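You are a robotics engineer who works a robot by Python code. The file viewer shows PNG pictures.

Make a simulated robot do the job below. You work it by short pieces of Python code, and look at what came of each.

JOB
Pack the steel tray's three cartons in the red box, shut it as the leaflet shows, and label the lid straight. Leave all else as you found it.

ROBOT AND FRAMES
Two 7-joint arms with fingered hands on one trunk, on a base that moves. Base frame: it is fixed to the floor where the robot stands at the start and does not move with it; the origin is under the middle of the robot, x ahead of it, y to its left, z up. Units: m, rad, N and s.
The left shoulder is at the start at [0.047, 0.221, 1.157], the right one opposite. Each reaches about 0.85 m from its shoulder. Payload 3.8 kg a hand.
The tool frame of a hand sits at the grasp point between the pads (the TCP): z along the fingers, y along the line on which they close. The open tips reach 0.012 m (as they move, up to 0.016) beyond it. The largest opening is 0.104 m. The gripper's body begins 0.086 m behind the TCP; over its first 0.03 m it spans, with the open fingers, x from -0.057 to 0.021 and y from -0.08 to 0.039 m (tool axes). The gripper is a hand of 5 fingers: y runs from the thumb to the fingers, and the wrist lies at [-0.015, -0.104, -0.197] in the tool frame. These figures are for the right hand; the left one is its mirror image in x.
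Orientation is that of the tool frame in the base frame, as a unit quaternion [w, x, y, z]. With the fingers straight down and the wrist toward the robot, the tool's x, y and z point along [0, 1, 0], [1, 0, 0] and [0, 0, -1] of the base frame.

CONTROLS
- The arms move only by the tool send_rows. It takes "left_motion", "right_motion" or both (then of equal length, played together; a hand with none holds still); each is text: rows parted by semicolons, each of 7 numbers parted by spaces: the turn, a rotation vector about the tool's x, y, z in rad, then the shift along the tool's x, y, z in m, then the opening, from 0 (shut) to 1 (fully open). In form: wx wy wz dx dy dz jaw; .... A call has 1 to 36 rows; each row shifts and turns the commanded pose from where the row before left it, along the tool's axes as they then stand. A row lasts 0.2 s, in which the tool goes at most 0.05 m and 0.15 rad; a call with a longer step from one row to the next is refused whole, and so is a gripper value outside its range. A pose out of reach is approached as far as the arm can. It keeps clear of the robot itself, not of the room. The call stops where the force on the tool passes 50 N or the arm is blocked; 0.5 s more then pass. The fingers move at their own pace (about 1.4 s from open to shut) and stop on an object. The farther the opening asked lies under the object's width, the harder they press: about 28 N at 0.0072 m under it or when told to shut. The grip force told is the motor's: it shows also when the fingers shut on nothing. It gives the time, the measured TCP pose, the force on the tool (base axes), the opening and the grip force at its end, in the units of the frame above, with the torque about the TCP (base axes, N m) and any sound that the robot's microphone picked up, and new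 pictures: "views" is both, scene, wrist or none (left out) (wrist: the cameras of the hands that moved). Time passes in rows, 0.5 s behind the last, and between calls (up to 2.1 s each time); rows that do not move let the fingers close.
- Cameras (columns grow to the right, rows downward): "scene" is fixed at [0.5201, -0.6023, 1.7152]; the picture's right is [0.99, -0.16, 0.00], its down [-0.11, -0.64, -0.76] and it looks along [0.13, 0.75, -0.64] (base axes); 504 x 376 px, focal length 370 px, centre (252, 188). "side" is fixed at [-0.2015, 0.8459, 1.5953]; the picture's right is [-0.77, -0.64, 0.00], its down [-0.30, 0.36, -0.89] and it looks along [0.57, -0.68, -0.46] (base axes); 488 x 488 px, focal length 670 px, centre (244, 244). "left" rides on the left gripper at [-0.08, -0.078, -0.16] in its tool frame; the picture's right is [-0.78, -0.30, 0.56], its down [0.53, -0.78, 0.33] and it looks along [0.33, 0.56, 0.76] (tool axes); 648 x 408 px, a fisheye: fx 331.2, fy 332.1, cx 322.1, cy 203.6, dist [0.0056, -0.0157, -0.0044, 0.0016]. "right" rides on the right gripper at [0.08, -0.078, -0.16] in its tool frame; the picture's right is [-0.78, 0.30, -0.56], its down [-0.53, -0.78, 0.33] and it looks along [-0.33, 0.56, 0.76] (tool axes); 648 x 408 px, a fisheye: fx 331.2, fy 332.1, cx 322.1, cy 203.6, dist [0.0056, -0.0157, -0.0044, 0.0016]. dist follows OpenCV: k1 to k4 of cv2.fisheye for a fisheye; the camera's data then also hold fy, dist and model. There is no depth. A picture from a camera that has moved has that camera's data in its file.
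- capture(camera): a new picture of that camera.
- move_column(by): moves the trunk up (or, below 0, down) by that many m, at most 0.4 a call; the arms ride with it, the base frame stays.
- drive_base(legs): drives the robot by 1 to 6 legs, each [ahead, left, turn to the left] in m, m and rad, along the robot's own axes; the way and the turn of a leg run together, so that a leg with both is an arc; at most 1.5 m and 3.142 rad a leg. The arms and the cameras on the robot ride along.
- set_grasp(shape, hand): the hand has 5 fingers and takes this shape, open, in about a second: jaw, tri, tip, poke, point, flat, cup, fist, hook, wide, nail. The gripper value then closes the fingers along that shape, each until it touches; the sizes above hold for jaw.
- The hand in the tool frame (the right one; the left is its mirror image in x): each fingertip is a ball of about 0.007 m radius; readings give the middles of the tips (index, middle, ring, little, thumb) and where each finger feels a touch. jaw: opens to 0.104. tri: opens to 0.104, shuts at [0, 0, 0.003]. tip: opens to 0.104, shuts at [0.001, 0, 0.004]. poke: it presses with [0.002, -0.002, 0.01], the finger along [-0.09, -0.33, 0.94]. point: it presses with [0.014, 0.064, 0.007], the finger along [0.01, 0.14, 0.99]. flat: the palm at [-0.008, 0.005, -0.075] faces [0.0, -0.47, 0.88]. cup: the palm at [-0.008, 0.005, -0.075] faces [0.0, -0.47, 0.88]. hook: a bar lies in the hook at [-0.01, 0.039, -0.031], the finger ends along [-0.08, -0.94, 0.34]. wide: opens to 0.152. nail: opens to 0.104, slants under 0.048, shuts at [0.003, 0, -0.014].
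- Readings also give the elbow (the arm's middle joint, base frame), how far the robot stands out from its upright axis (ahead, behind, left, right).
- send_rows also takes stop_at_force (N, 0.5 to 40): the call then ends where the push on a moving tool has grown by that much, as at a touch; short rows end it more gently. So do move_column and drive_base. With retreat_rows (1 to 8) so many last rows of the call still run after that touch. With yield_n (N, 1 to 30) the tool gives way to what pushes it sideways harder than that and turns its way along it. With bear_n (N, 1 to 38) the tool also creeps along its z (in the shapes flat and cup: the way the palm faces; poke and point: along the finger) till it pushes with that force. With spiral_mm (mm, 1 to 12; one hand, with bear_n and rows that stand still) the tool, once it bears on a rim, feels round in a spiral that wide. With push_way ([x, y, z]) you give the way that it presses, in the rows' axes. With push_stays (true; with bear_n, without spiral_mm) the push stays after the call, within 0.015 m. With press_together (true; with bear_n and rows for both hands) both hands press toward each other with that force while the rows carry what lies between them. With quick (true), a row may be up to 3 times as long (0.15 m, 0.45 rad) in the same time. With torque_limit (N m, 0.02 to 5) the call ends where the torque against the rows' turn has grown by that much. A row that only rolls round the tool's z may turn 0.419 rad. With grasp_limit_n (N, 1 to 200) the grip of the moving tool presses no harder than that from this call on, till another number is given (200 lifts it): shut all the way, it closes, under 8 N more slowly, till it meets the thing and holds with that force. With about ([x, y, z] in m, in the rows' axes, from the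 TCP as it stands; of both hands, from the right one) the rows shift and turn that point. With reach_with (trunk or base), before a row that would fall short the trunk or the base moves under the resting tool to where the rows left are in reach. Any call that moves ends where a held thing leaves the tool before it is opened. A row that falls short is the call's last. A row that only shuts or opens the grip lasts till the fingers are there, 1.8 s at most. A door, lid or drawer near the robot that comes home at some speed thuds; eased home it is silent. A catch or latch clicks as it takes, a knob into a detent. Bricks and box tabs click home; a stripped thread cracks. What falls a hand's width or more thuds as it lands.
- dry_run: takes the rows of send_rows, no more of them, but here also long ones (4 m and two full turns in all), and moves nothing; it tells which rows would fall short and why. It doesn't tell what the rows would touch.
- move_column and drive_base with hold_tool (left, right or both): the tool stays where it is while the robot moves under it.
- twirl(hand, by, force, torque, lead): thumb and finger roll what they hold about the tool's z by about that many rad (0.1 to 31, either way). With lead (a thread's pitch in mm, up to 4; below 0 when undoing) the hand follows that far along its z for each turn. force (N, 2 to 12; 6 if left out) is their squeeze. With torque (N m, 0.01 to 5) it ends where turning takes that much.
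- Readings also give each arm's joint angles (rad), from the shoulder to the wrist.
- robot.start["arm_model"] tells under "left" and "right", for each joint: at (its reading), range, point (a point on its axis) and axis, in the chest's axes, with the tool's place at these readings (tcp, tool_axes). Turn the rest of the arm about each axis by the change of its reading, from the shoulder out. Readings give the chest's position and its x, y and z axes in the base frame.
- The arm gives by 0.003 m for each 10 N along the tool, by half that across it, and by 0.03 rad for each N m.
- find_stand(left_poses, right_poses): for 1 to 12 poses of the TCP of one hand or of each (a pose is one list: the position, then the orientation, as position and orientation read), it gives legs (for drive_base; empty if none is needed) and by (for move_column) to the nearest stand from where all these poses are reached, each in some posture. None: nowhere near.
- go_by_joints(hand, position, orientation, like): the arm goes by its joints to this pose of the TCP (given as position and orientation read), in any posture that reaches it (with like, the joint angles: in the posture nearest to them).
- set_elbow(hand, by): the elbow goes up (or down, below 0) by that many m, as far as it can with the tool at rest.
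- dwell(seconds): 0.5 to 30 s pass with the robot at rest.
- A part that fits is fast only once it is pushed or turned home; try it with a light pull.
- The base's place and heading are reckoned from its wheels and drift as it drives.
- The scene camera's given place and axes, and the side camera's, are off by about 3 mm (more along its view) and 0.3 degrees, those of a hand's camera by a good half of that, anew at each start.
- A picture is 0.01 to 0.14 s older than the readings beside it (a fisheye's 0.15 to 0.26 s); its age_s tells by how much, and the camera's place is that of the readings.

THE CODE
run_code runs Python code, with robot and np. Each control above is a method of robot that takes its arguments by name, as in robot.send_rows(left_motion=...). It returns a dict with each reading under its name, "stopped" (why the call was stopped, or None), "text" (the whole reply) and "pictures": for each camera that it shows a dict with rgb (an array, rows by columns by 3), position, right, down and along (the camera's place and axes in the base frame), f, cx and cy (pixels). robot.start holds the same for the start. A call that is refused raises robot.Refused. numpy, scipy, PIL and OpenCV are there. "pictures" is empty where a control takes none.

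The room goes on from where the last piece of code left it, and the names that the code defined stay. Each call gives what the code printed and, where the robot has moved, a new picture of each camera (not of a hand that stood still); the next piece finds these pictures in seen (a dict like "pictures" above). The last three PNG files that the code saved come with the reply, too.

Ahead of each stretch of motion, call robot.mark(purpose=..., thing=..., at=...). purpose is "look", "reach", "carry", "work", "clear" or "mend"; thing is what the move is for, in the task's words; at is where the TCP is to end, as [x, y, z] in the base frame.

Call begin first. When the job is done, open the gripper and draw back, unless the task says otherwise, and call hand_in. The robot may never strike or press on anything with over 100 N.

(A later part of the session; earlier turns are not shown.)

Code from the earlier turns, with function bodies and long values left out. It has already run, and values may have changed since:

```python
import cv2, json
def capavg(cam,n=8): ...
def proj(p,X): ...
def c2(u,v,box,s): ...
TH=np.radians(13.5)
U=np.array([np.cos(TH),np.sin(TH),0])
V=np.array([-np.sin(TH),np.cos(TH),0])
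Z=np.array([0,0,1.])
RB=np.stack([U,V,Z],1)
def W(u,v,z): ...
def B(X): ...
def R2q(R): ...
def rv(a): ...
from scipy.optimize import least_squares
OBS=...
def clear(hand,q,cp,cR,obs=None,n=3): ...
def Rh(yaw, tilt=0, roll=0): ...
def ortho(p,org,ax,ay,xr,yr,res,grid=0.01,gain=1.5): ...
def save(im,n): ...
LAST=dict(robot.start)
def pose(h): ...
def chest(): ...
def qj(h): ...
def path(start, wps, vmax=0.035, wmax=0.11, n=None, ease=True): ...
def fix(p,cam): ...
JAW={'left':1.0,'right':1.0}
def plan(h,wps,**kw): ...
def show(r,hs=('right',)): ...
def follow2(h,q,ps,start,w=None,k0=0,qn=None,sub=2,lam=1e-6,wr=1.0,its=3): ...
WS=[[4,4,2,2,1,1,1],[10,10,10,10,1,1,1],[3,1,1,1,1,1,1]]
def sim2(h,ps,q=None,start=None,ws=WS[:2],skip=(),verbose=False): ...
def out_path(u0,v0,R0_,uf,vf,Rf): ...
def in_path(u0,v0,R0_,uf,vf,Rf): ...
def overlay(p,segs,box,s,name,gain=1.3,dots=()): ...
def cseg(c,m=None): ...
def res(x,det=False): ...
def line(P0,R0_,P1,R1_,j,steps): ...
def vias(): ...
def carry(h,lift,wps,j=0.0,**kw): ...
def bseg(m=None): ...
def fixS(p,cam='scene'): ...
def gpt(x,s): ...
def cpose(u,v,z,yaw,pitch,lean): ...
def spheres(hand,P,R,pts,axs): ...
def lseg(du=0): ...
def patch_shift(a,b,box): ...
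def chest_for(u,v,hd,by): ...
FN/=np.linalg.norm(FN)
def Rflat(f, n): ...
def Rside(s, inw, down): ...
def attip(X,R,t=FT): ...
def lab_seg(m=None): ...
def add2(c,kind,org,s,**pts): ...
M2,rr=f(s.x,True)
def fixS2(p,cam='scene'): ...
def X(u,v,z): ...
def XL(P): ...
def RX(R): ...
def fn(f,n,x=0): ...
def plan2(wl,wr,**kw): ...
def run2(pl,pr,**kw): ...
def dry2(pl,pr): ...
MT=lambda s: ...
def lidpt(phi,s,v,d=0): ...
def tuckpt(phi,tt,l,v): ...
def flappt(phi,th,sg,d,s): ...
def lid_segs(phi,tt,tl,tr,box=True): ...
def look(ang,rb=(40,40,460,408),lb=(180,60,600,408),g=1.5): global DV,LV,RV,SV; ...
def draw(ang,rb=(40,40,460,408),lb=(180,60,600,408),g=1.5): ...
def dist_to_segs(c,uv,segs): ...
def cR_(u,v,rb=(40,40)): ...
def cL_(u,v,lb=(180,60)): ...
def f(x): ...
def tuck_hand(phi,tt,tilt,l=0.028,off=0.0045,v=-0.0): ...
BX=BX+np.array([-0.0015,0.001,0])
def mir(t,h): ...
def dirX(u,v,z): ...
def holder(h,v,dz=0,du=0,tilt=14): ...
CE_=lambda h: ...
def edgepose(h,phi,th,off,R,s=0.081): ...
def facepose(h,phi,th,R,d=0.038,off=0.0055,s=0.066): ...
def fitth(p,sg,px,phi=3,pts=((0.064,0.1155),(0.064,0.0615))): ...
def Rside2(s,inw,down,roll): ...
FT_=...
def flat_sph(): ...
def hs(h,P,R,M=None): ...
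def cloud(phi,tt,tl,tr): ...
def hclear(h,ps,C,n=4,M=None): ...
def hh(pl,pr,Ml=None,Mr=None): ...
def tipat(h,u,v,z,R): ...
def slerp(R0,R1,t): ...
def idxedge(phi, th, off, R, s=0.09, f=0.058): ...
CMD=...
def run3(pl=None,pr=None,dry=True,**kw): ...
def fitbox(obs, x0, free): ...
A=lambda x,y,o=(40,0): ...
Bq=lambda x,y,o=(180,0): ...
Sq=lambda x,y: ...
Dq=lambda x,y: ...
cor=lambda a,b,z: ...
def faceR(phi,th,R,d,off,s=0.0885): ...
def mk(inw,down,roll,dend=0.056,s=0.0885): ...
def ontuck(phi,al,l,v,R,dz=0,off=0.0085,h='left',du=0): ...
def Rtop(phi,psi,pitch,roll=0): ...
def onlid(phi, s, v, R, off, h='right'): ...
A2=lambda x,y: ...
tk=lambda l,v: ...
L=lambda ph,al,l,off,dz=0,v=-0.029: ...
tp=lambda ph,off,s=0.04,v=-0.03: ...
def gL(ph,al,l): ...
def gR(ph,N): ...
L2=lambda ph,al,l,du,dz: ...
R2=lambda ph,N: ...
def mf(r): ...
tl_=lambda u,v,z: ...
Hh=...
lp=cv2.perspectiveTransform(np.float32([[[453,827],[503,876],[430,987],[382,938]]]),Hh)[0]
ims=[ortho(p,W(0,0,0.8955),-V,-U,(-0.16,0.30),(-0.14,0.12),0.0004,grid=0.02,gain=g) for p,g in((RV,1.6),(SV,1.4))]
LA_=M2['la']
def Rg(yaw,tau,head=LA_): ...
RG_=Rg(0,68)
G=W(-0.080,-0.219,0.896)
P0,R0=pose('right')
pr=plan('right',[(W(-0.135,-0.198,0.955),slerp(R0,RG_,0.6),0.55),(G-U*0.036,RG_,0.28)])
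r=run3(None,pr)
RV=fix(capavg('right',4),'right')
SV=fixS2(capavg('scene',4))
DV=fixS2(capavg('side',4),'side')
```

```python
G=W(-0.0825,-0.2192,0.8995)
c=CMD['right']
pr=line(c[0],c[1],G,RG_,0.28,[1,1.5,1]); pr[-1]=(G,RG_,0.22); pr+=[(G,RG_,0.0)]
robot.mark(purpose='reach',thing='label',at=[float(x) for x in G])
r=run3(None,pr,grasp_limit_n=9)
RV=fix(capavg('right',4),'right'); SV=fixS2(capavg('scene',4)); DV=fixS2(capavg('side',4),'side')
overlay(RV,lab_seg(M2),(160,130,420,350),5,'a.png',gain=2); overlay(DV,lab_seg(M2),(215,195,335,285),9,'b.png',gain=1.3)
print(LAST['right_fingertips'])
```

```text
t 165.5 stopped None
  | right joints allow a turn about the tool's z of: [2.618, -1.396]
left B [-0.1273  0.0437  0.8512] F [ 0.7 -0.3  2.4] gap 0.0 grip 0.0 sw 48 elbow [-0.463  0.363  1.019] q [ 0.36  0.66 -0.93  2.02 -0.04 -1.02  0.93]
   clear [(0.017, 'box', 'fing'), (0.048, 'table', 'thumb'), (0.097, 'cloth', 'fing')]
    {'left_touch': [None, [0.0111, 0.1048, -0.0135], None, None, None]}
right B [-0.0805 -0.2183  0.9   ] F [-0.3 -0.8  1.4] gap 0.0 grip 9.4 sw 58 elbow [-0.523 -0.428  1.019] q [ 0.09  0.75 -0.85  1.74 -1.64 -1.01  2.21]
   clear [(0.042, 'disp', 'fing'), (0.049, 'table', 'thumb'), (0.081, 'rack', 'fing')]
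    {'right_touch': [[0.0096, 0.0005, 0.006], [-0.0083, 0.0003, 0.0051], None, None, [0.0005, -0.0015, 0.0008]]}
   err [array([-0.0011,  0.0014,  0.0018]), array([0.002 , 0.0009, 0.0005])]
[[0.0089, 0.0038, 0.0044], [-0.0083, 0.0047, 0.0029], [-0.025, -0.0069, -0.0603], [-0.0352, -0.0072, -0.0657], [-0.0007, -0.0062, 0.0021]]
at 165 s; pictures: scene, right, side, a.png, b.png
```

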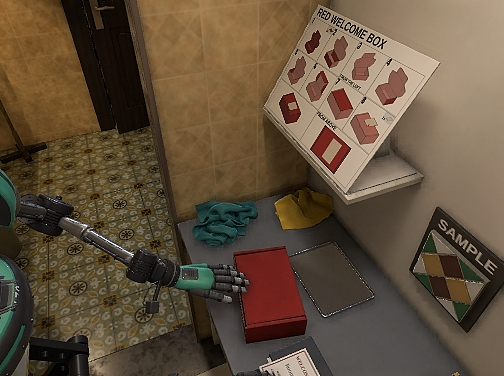

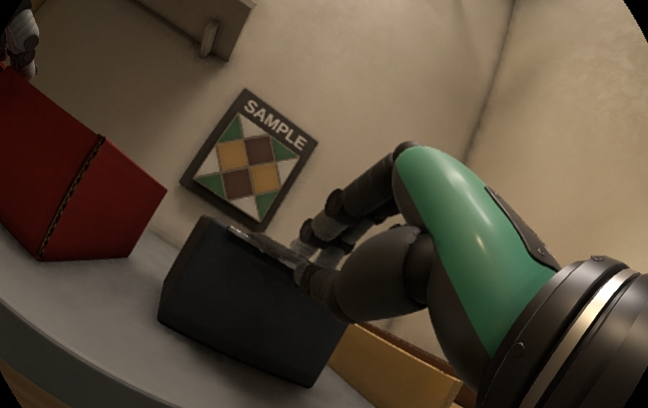

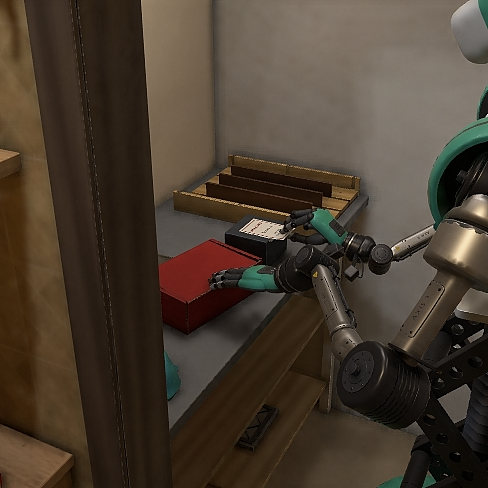

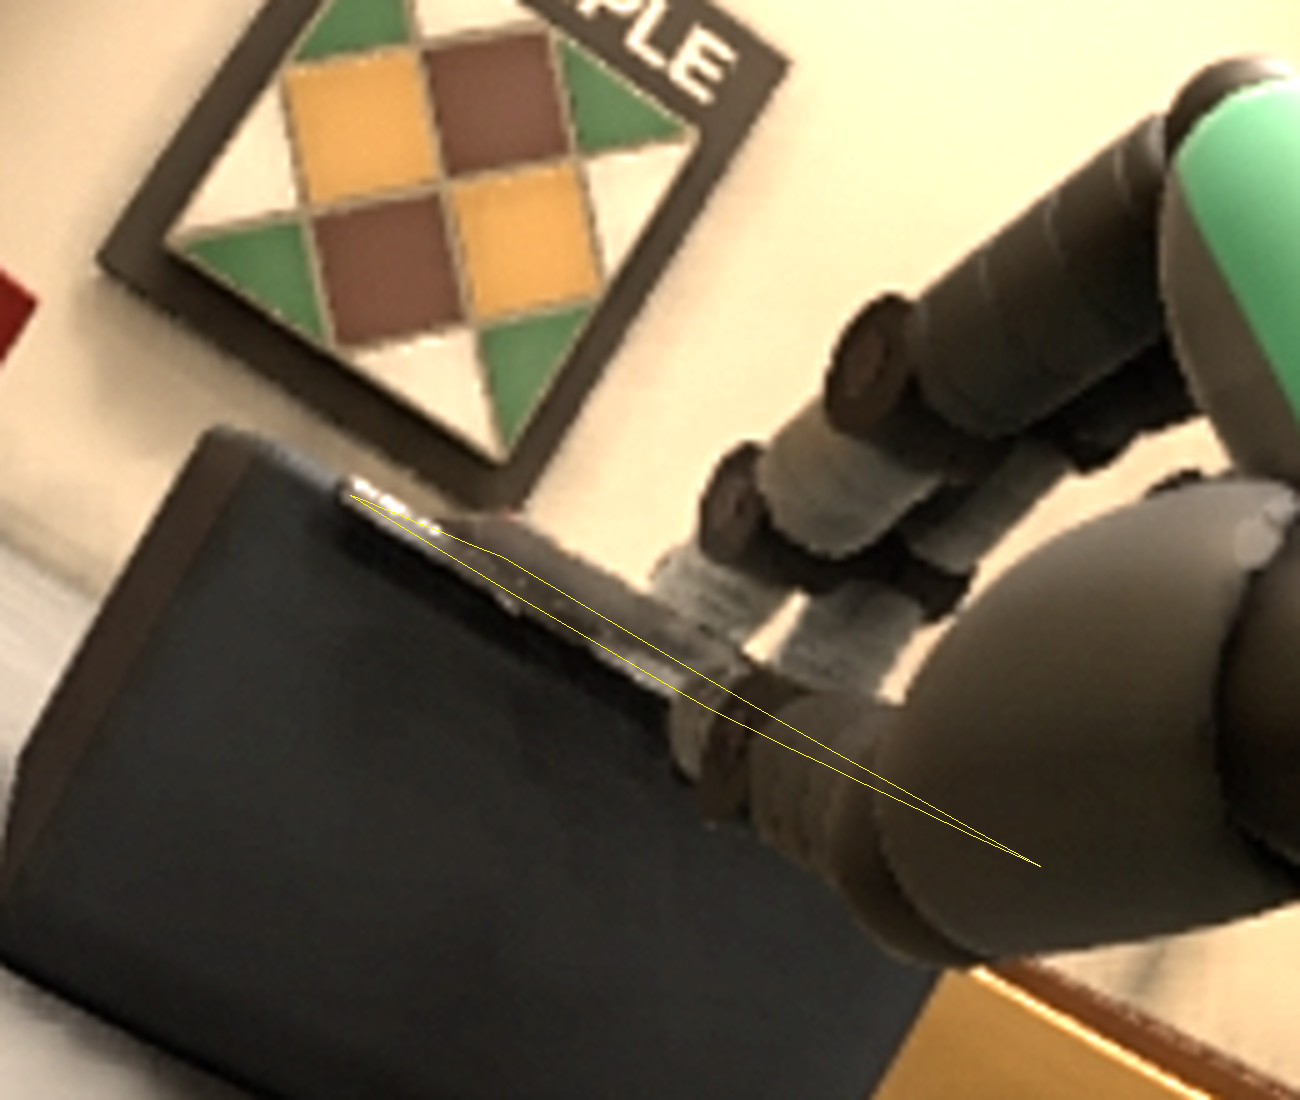

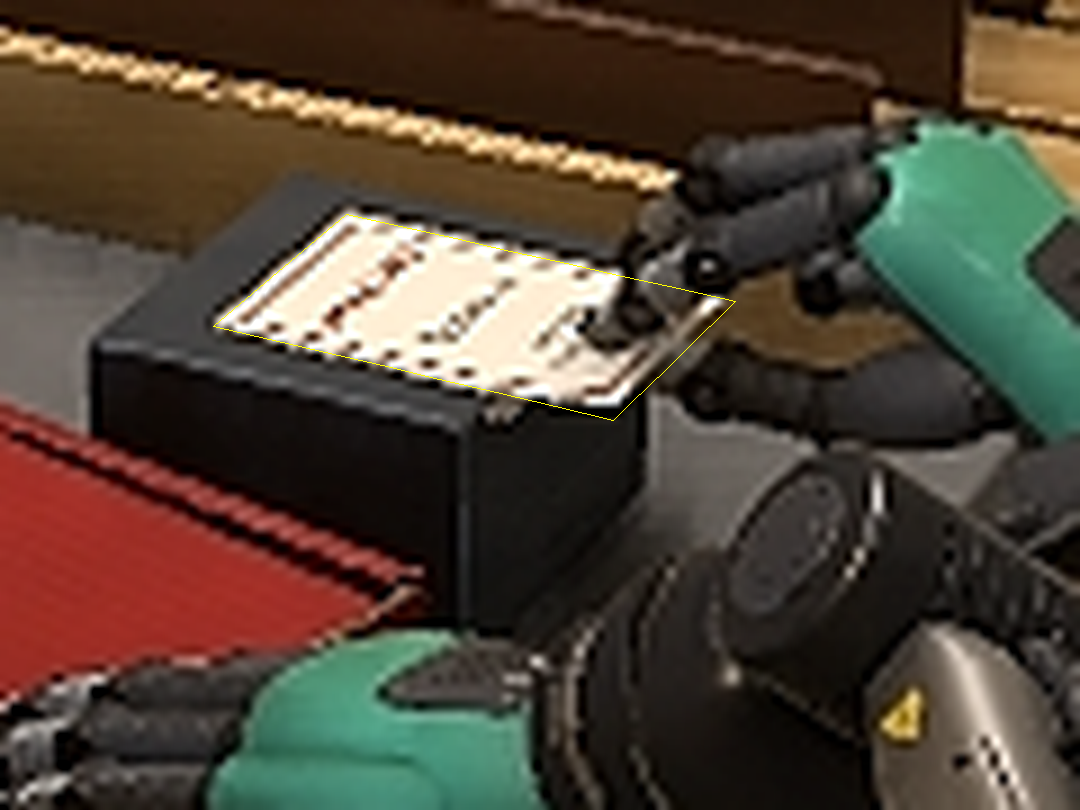

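```python
pr=[(G+U*du+Z*dz,RG_,0.0) for du,dz in[(0.0012,0.005),(0.003,0.011),(0.005,0.018),(0.007,0.025)]]
robot.mark(purpose='work',thing='label',at=[float(x) for x in pr[-1][0]])
r=run3(None,pr,stop_at_force=6)
RV=fix(capavg('right',4),'right'); SV=fixS2(capavg('scene',4)); DV=fixS2(capavg('side',4),'side')
overlay(RV,lab_seg(M2),(160,150,420,370),5,'a.png',gain=2); overlay(DV,lab_seg(M2),(215,185,335,275),9,'b.png',gain=1.3)
print(LAST['right_fingertips'])
```

```text
t 167.0 stopped None
  | right joints allow a turn about the tool's z of: [2.443, -1.396]
left B [-0.1273  0.0437  0.8511] F [-0.8  1.   2.7] gap 0.0 grip 0.1 sw 48 elbow [-0.468  0.362  1.019] q [ 0.36  0.66 -0.93  2.02 -0.04 -1.02  0.93]
   clear [(0.016, 'box', 'fing'), (0.048, 'table', 'thumb'), (0.097, 'cloth', 'fing')]
    {'left_touch': [None, [0.0105, 0.1044, -0.0141], None, None, None]}
right B [-0.0734 -0.2189  0.9244] F [-0.4 -1.   0.2] gap 0.0 grip 8.8 sw 58 elbow [-0.524 -0.432  1.023] q [ 0.09  0.77 -0.81  1.81 -1.57 -0.97  2.15]
   clear [(0.042, 'disp', 'thumb'), (0.074, 'table', 'thumb'), (0.092, 'rack', 'fing')]
    {'right_touch': [[0.0094, -0.0015, 0.0042], [-0.0095, -0.0001, 0.0033], None, None, [0.001, -0.002, 0.0032]]}
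   err [array([-0.0011,  0.0014,  0.0017]), array([ 0.0021,  0.0003, -0.0001])]
[[0.0086, 0.0035, 0.0041], [-0.0096, 0.0051, 0.0048], [-0.0248, -0.004, -0.0655], [-0.037, -0.0061, -0.0706], [-0.0007, -0.0062, 0.0021]]
at 167 s; pictures: scene, right, side, a.png, b.png
```

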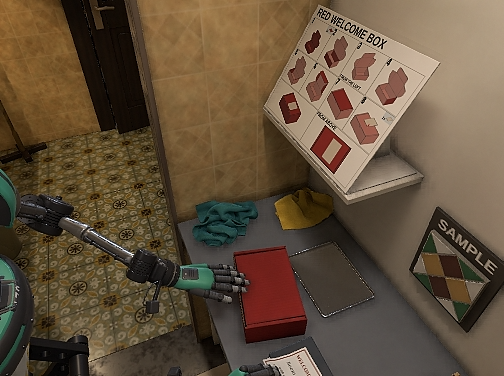

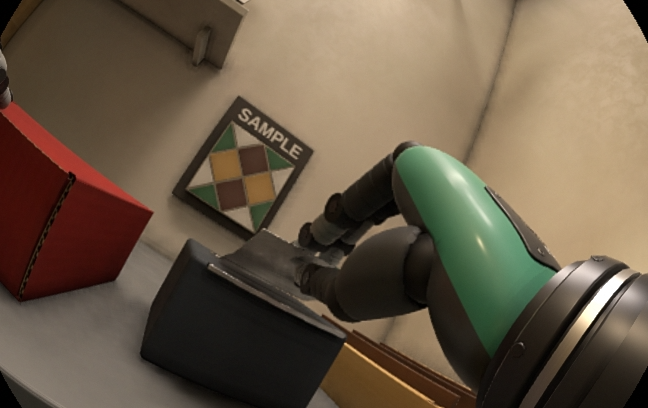

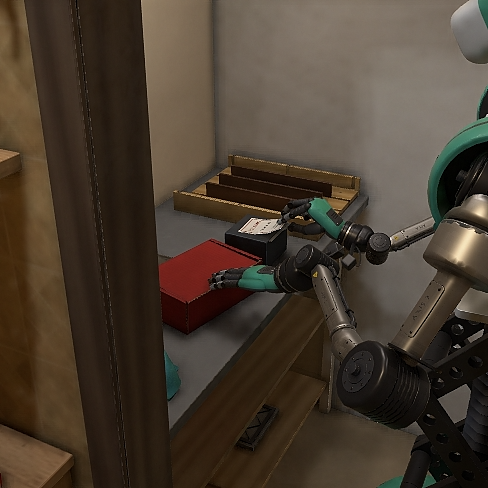

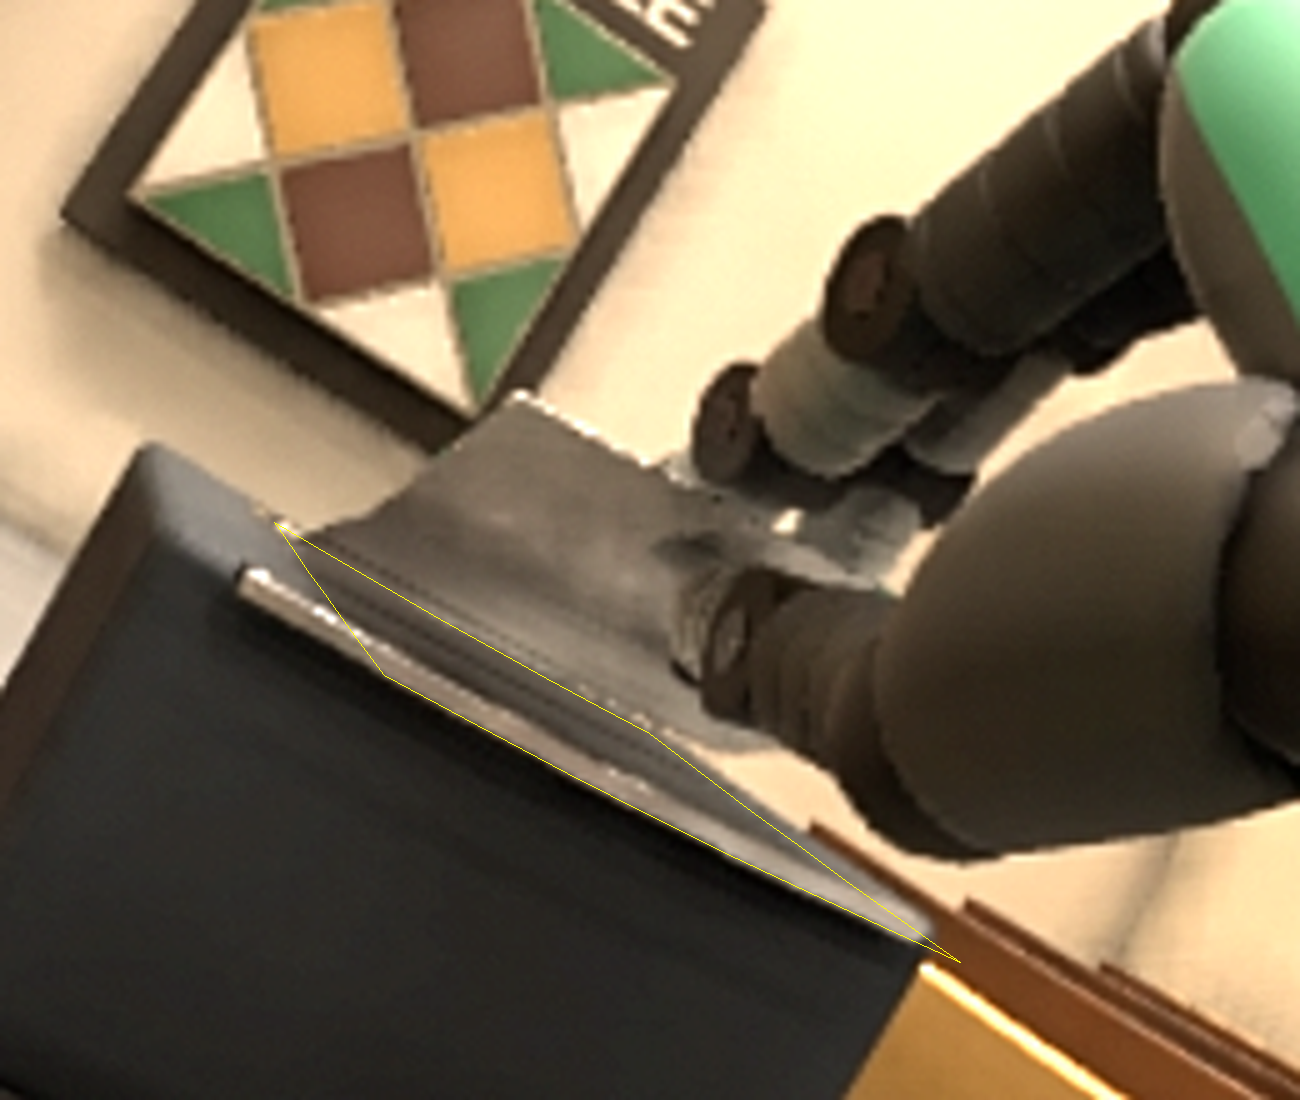

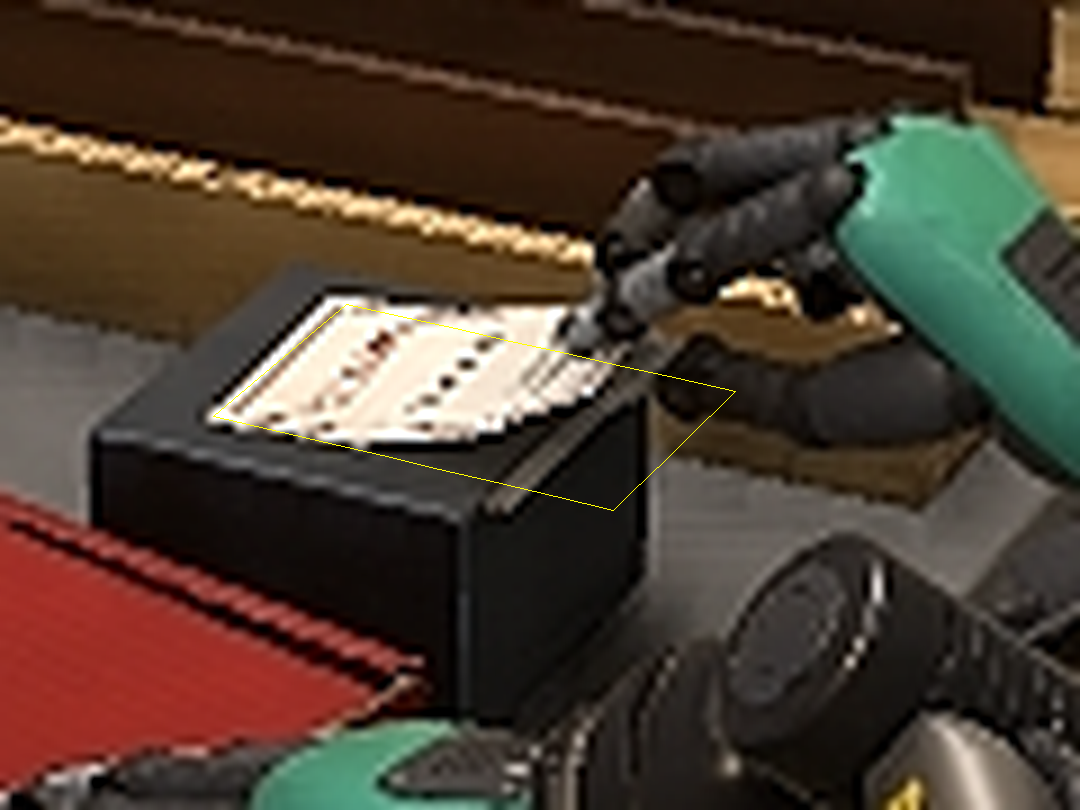

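```python
def Rleft(yaw,pitch,roll=0):
    a,b=np.radians([yaw,pitch]); f=np.array([np.cos(a)*np.cos(b),np.sin(a)*np.cos(b),-np.sin(b)]); R=RX(Rflat(f,[0,0,-1])); return rv(R@FN*np.radians(-roll))@R
print([XL(tipat('left',0.04,-0.01,0.9,Rleft(-75,28,8))[0]+Rleft(-75,28,8)@mir(t,'left')).round(3) for t in FT_])
for yaw,pitch in[(-55,28),(-65,28),(-75,28),(-65,38)]:
    RLw=Rleft(yaw,pitch,5); R0=CMD['left'][1]
    pl=path(CMD['left'],[tipat('left',-0.054,0.012,0.915,R0),tipat('left',-0.02,0.055,0.94,slerp(R0,RLw,0.45)),tipat('left',0.035,0.065,0.935,RLw),tipat('left',0.04,-0.01,0.90,RLw)])
    print(yaw,pitch,len(pl)); print(sim2('left',pl,skip=('box',)).round(2))
```

```text
[array([ 0.016, -0.008,  0.908]), array([ 0.04, -0.01,  0.9 ]), array([0.059, 0.005, 0.902]), array([0.073, 0.033, 0.911]), array([-0.02 ,  0.021,  0.934])]
-55 28 13
  sim left sw 48 48 60 49 q2max 0.83 q4 0.96 2.09 q6 -1.32 miss 0.0 [(0.053, 'wallL', 'fore', 7), (0.061, 'cloth', 'thumb', 10), (0.066, 'table', 'thumb', 0)]
  sim left sw 48 47 60 47 q2max 0.84 q4 0.96 2.09 q6 -1.33 miss 0.0 [(0.053, 'wallL', 'fore', 7), (0.061, 'cloth', 'thumb', 10), (0.066, 'table', 'thumb', 0)]
[ 0.96  0.39 -0.8   1.02  1.34 -1.2  -0.86]
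-65 28 15
  sim left sw 48 46 61 47 q2max 0.85 q4 0.54 2.09 q6 -1.42 miss 0.0 [(0.05, 'wallL', 'fore', 8), (0.057, 'cloth', 'thumb', 12), (0.061, 'wallL', 'wrist', 10)]
  sim left sw 48 44 61 44 q2max 0.85 q4 0.54 2.09 q6 -1.43 miss 0.0 [(0.05, 'wallL', 'fore', 8), (0.057, 'cloth', 'thumb', 12), (0.061, 'wallL', 'wrist', 10)]
[ 1.09  0.26 -0.79  0.68  1.41 -1.31 -1.18]
-75 28 16
  sim left sw 48 -101 156 156 q2max 2.57 q4 0.03 2.09 q6 -2.01 miss 1.166 [(0.046, 'wallL', 'fore', 8), (0.057, 'wallL', 'wrist', 10), (0.059, 'cloth', 'thumb', 6)]
  sim left sw 48 -114 156 156 q2max 1.53 q4 0.03 2.09 q6 -2.01 miss 1.166 [(0.047, 'wallL', 'fore', 8), (0.057, 'wallL', 'wrist', 10), (0.059, 'cloth', 'thumb', 6)]
[-1.15 -0.4  -2.57  0.03 -2.86 -2.01  3.  ]
-65 38 15
  sim left sw 48 46 58 47 q2max 0.81 q4 0.6 2.09 q6 -1.49 miss 0.0 [(0.064, 'wallL', 'fore', 7), (0.066, 'table', 'thumb', 0), (0.073, 'cloth', 'thumb', 5)]
  sim left sw 48 43 59 43 q2max 0.82 q4 0.6 2.09 q6 -1.5 miss 0.0 [(0.064, 'wallL', 'fore', 7), (0.066, 'table', 'thumb', 0), (0.073, 'cloth', 'thumb', 5)]
[ 1.14  0.21 -0.81  0.7   1.23 -1.39 -1.05]
at 167 s; pictures: none, as the robot has not moved
```

```python
R1=Rg(0,73)
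pr=[(G+U*du+Z*dz,slerp(RG_,R1,t),0.0) for du,dz,t in[(0.010,0.035,0.1),(0.014,0.048,0.35),(0.018,0.062,0.65),(0.022,0.075,1.0)]]
robot.mark(purpose='work',thing='label',at=[float(x) for x in pr[-1][0]])
r=run3(None,pr,stop_at_force=6)
RV=fix(capavg('right',4),'right'); SV=fixS2(capavg('scene',4)); DV=fixS2(capavg('side',4),'side')
overlay(RV,lab_seg(M2),(160,170,420,390),5,'a.png',gain=2); overlay(DV,lab_seg(M2),(215,165,335,255),9,'b.png',gain=1.3)
print(LAST['right_fingertips'])
```

```text
t 169.5 stopped None
  | right joints allow a turn about the tool's z of: [2.443, -1.396]
left B [-0.1273  0.0438  0.8512] F [-0.8 -0.3  3.3] gap 0.0 grip 0.0 sw 48 elbow [-0.468  0.362  1.019] q [ 0.36  0.66 -0.93  2.02 -0.04 -1.02  0.93]
   clear [(0.017, 'box', 'fing'), (0.048, 'table', 'thumb'), (0.097, 'cloth', 'fing')]
    {'left_touch': [None, [0.0108, 0.1048, -0.0142], None, None, None]}
right B [-0.0576 -0.2183  0.9737] F [ 0.   0.1 -0.1] gap 0.0 grip 9.4 sw 58 elbow [-0.513 -0.438  1.028] q [ 0.14  0.8  -0.79  1.87 -1.56 -0.98  2.12]
   clear [(0.058, 'disp', 'thumb'), (0.107, 'table', 'flange'), (0.108, 'box', 'thumb')]
    {'right_touch': [[0.0084, -0.0017, 0.0033], [-0.0095, -0.0005, 0.0024], None, None, [0.0007, -0.001, 0.0026]]}
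   err [array([-0.0011,  0.0015,  0.0018]), array([ 0.0029,  0.0009, -0.0008])]
[[0.0086, 0.0035, 0.0041], [-0.0083, 0.0053, 0.0038], [-0.0248, -0.004, -0.0655], [-0.037, -0.0061, -0.0706], [0.0003, -0.0076, 0.002]]
at 169 s; pictures: scene, right, side, a.png, b.png
```

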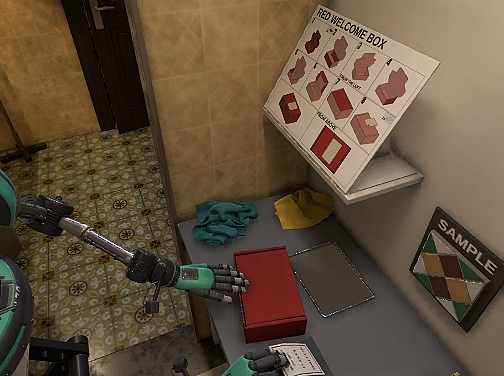

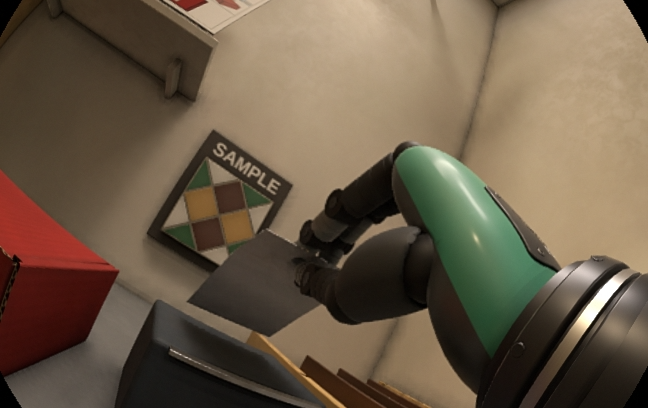

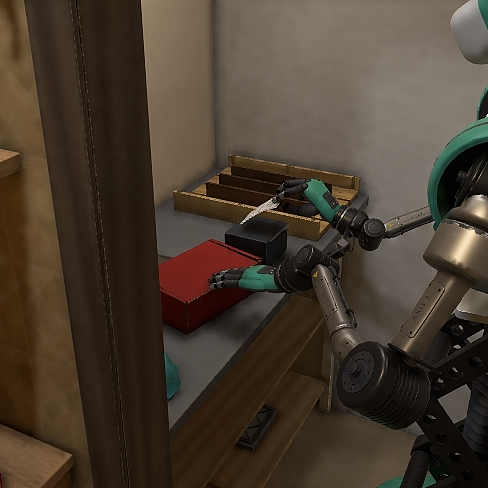

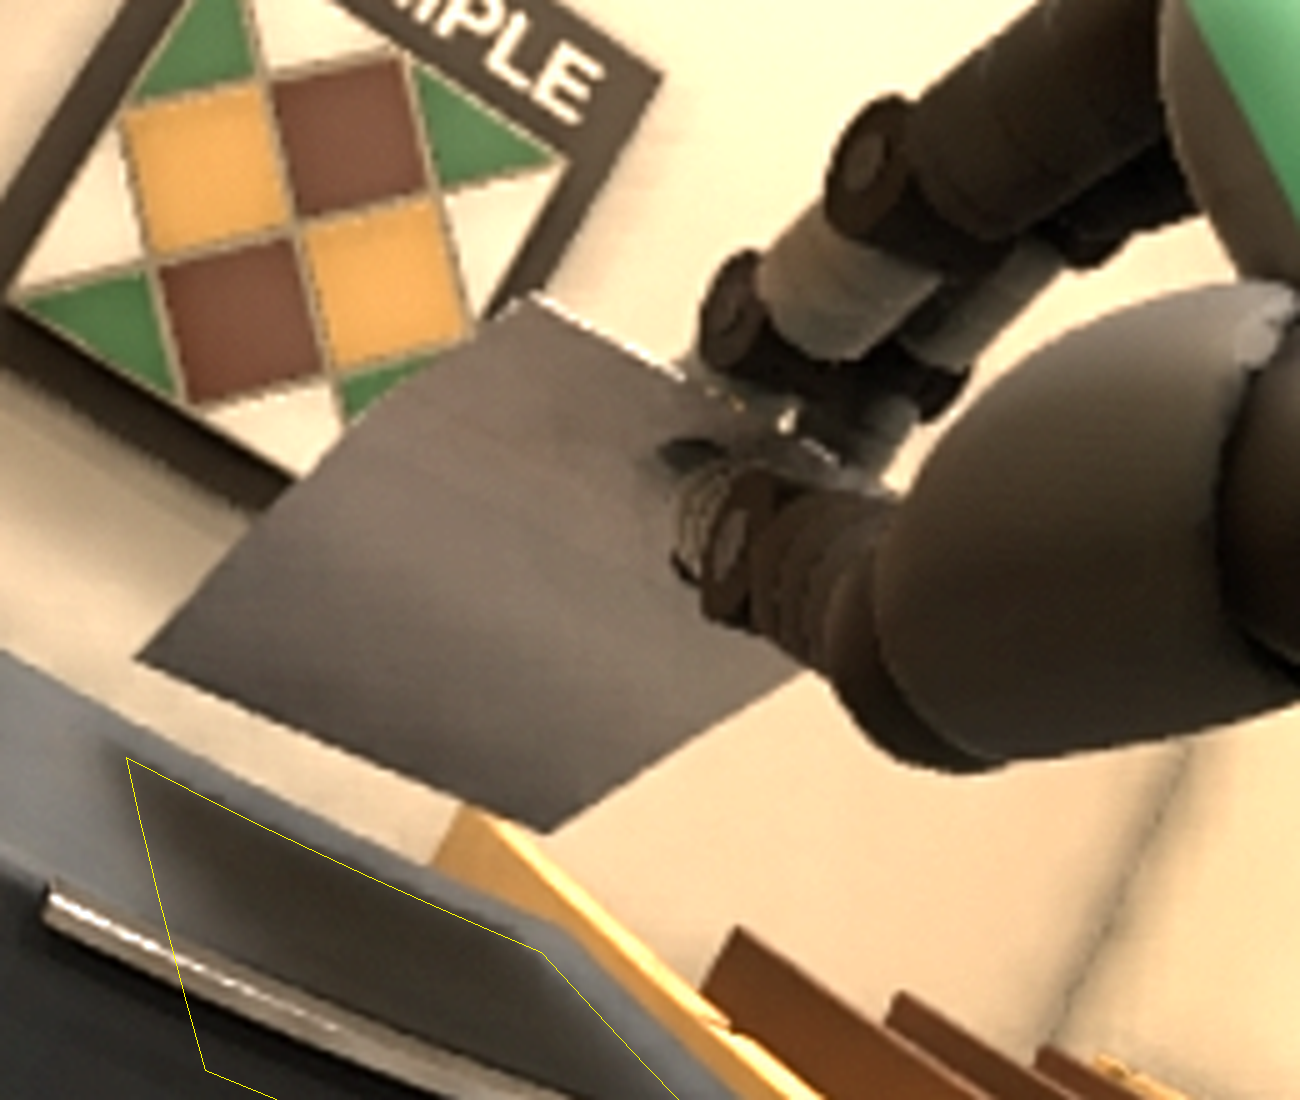

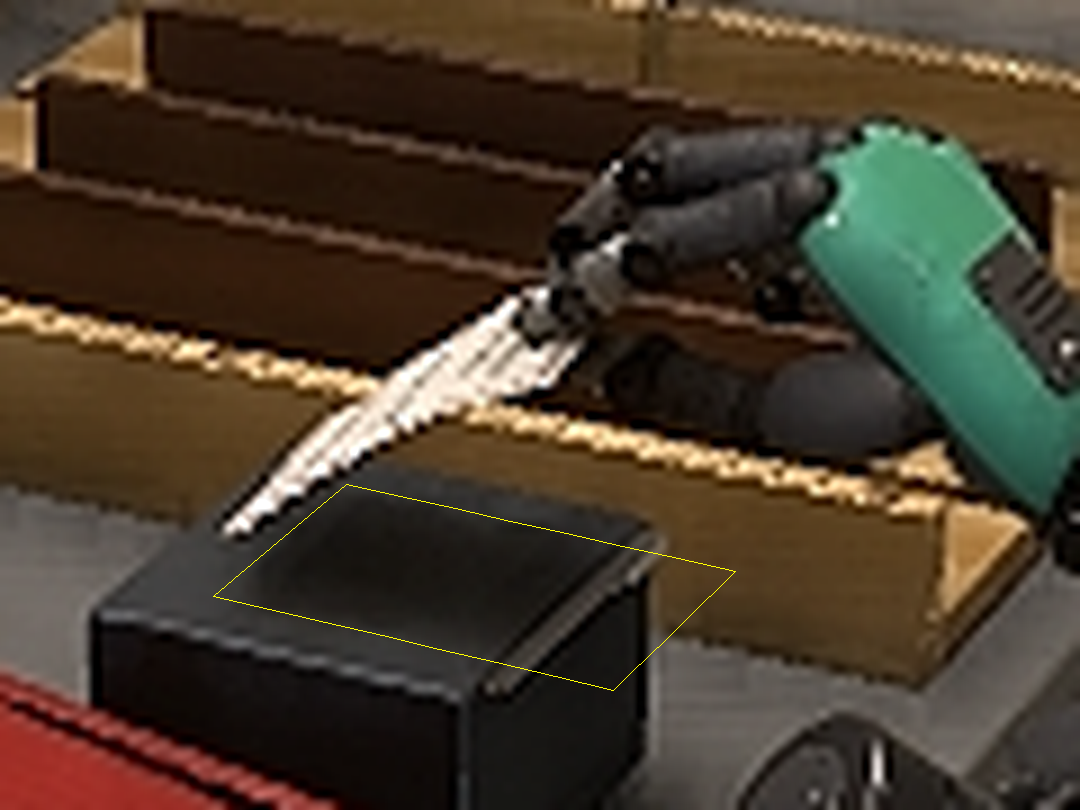

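```python
SV=fixS2(capavg('scene',8))
overlay(SV,[],(262,330,332,376),14,'a.png',gain=1.1)
overlay(DV,[],(232,188,292,232),18,'b.png',gain=1.1)
```

```text
at 169 s; pictures: a.png, b.png
```

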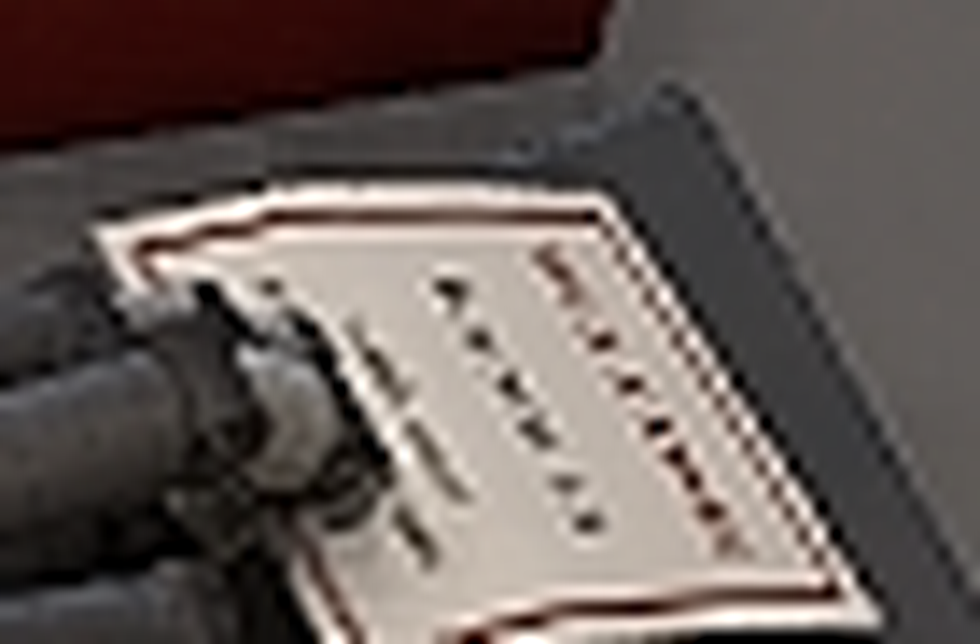

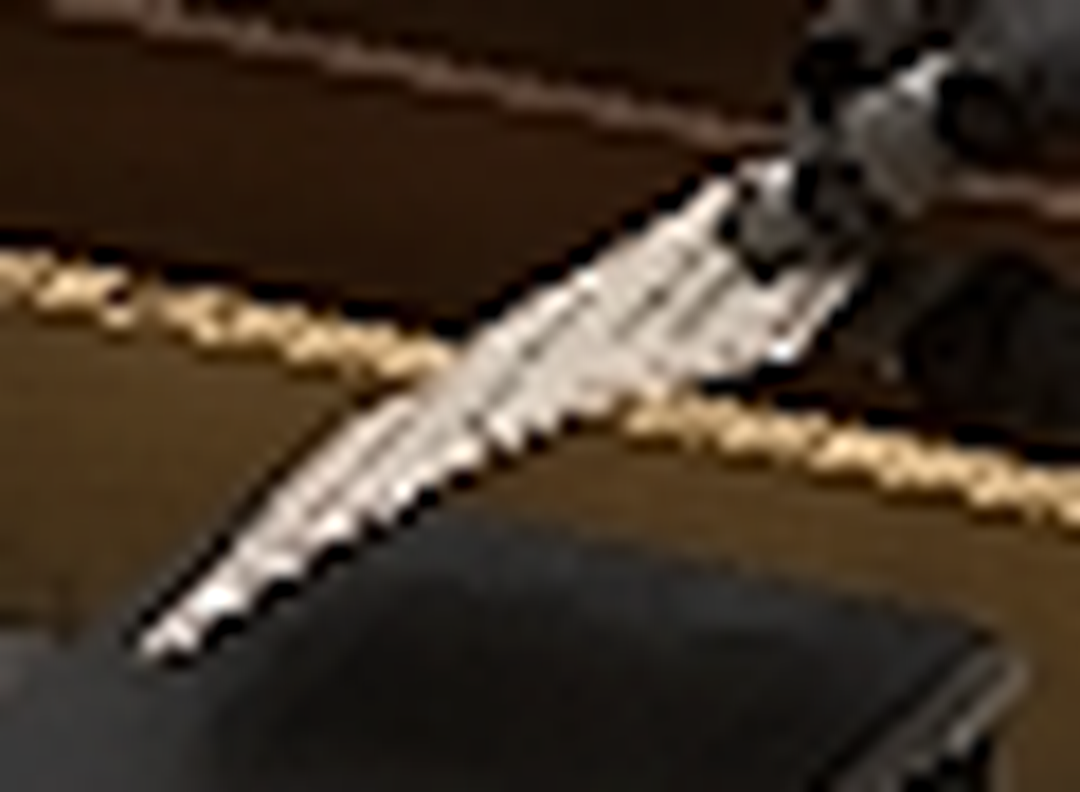

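```python
LLab,WLab=0.1145,0.0763
def labpt(x,s,w):
    # x: near-edge centre (3, box frame), heading, roll, slope0, slope1 (rad); s along, w to the left
    t=np.linspace(0,s,30); sl=x[5]+(x[6]-x[5])*(1-(1-t/LLab)**3)
    a=np.trapezoid(np.cos(sl),t) if hasattr(np,'trapezoid') else np.trapz(np.cos(sl),t); b=np.trapezoid(np.sin(sl),t) if hasattr(np,'trapezoid') else np.trapz(np.sin(sl),t)
    m=0.5*(x[5]+x[6]); Rr=rv([0,0,TH+x[3]])@rv(np.array([np.cos(m),0,-np.sin(m)])*x[4])
    return W(*x[:3])+Rr@np.array([a,w,-b])
def labsegs(x):
    S=[]; ss=np.linspace(0,LLab,8)
    for w in(WLab/2,-WLab/2): S+=[(labpt(x,ss[i],w),labpt(x,ss[i+1],w)) for i in range(7)]
    return S+[(labpt(x,s,WLab/2),labpt(x,s,-WLab/2)) for s in(0,LLab)]
def fitlab(obs,x0):
    def res(x): return np.concatenate([(np.ravel(proj(p,labpt(x,s*LLab,w*WLab/2)))[:2]-np.array(px))*wt for p,px,s,w,wt in obs])
    s=least_squares(res,x0,x_scale=[1e-3]*3+[1e-2]*4); print(s.x[:3].round(4),np.degrees(s.x[3:]).round(1),'res',res(s.x).reshape(-1,2).round(1).tolist())
    for n,a,b in(('NL',0,1),('NR',0,-1),('FL',1,1),('FR',1,-1)): print('  ',n,B(labpt(s.x,a*LLab,b*WLab/2)).round(4))
    return s.x
zz=lambda x,y,o,s:(x/s+o[0]-0.5+0.5/s,y/s+o[1]-0.5+0.5/s)
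```

```text
at 169 s; pictures: none, as the robot has not moved
```

```python
obs=[(RV,c2(532,295,(160,170),5),0,1,1),(RV,c2(135,658,(160,170),5),1,1,1),(RV,c2(548,834,(160,170),5),1,-1,1),
 (SV,c2(92,232,(262,330),14),0,1,2),(SV,c2(608,195,(262,330),14),1,1,2),(SV,c2(885,622,(262,330),14),1,-1,2),
 (DV,c2(135,660,(232,188),18),1,1,2),(DV,c2(790,362,(232,188),18),0,1,2)]
xl=fitlab(obs,[-0.068,-0.219,0.978,0,0,0.3,0.8])
overlay(RV,labsegs(xl),(160,170,420,390),5,'a.png',gain=2); overlay(DV,labsegs(xl),(232,188,292,232),18,'b.png',gain=1.1); overlay(SV,labsegs(xl),(262,330,332,376),14,'c.png',gain=1.1)
Pm,Rm=pose('right'); LT_={n:Rm.T@(labpt(xl,a*LLab,b*WLab/2)-Pm) for n,a,b in(('NL',0,1),('NR',0,-1),('FL',1,1),('FR',1,-1))}; print(LT_)
```

```text
[-0.0682 -0.2169  0.9775] [ 1.1 -3.1 15.7 41. ] res [[1.2, 1.3], [2.0, 0.6], [2.3, 0.8], [-0.3, -2.1], [-0.9, -2.1], [-1.2, -1.9], [-2.9, 3.0], [-0.3, -0.1]]
   NL [-0.0699 -0.1788  0.9757]
   NR [-0.0664 -0.255   0.9793]
   FL [ 0.0235 -0.1777  0.9111]
   FR [ 0.027  -0.2538  0.9147]
{'NL': array([ 0.0391, -0.0021, -0.0132]), 'NR': array([-0.0369,  0.0031, -0.0092]), 'FL': array([ 0.0425, -0.036 ,  0.0952]), 'FR': array([-0.0335, -0.0308,  0.0992])}
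at 169 s; pictures: a.png, b.png, c.png
```

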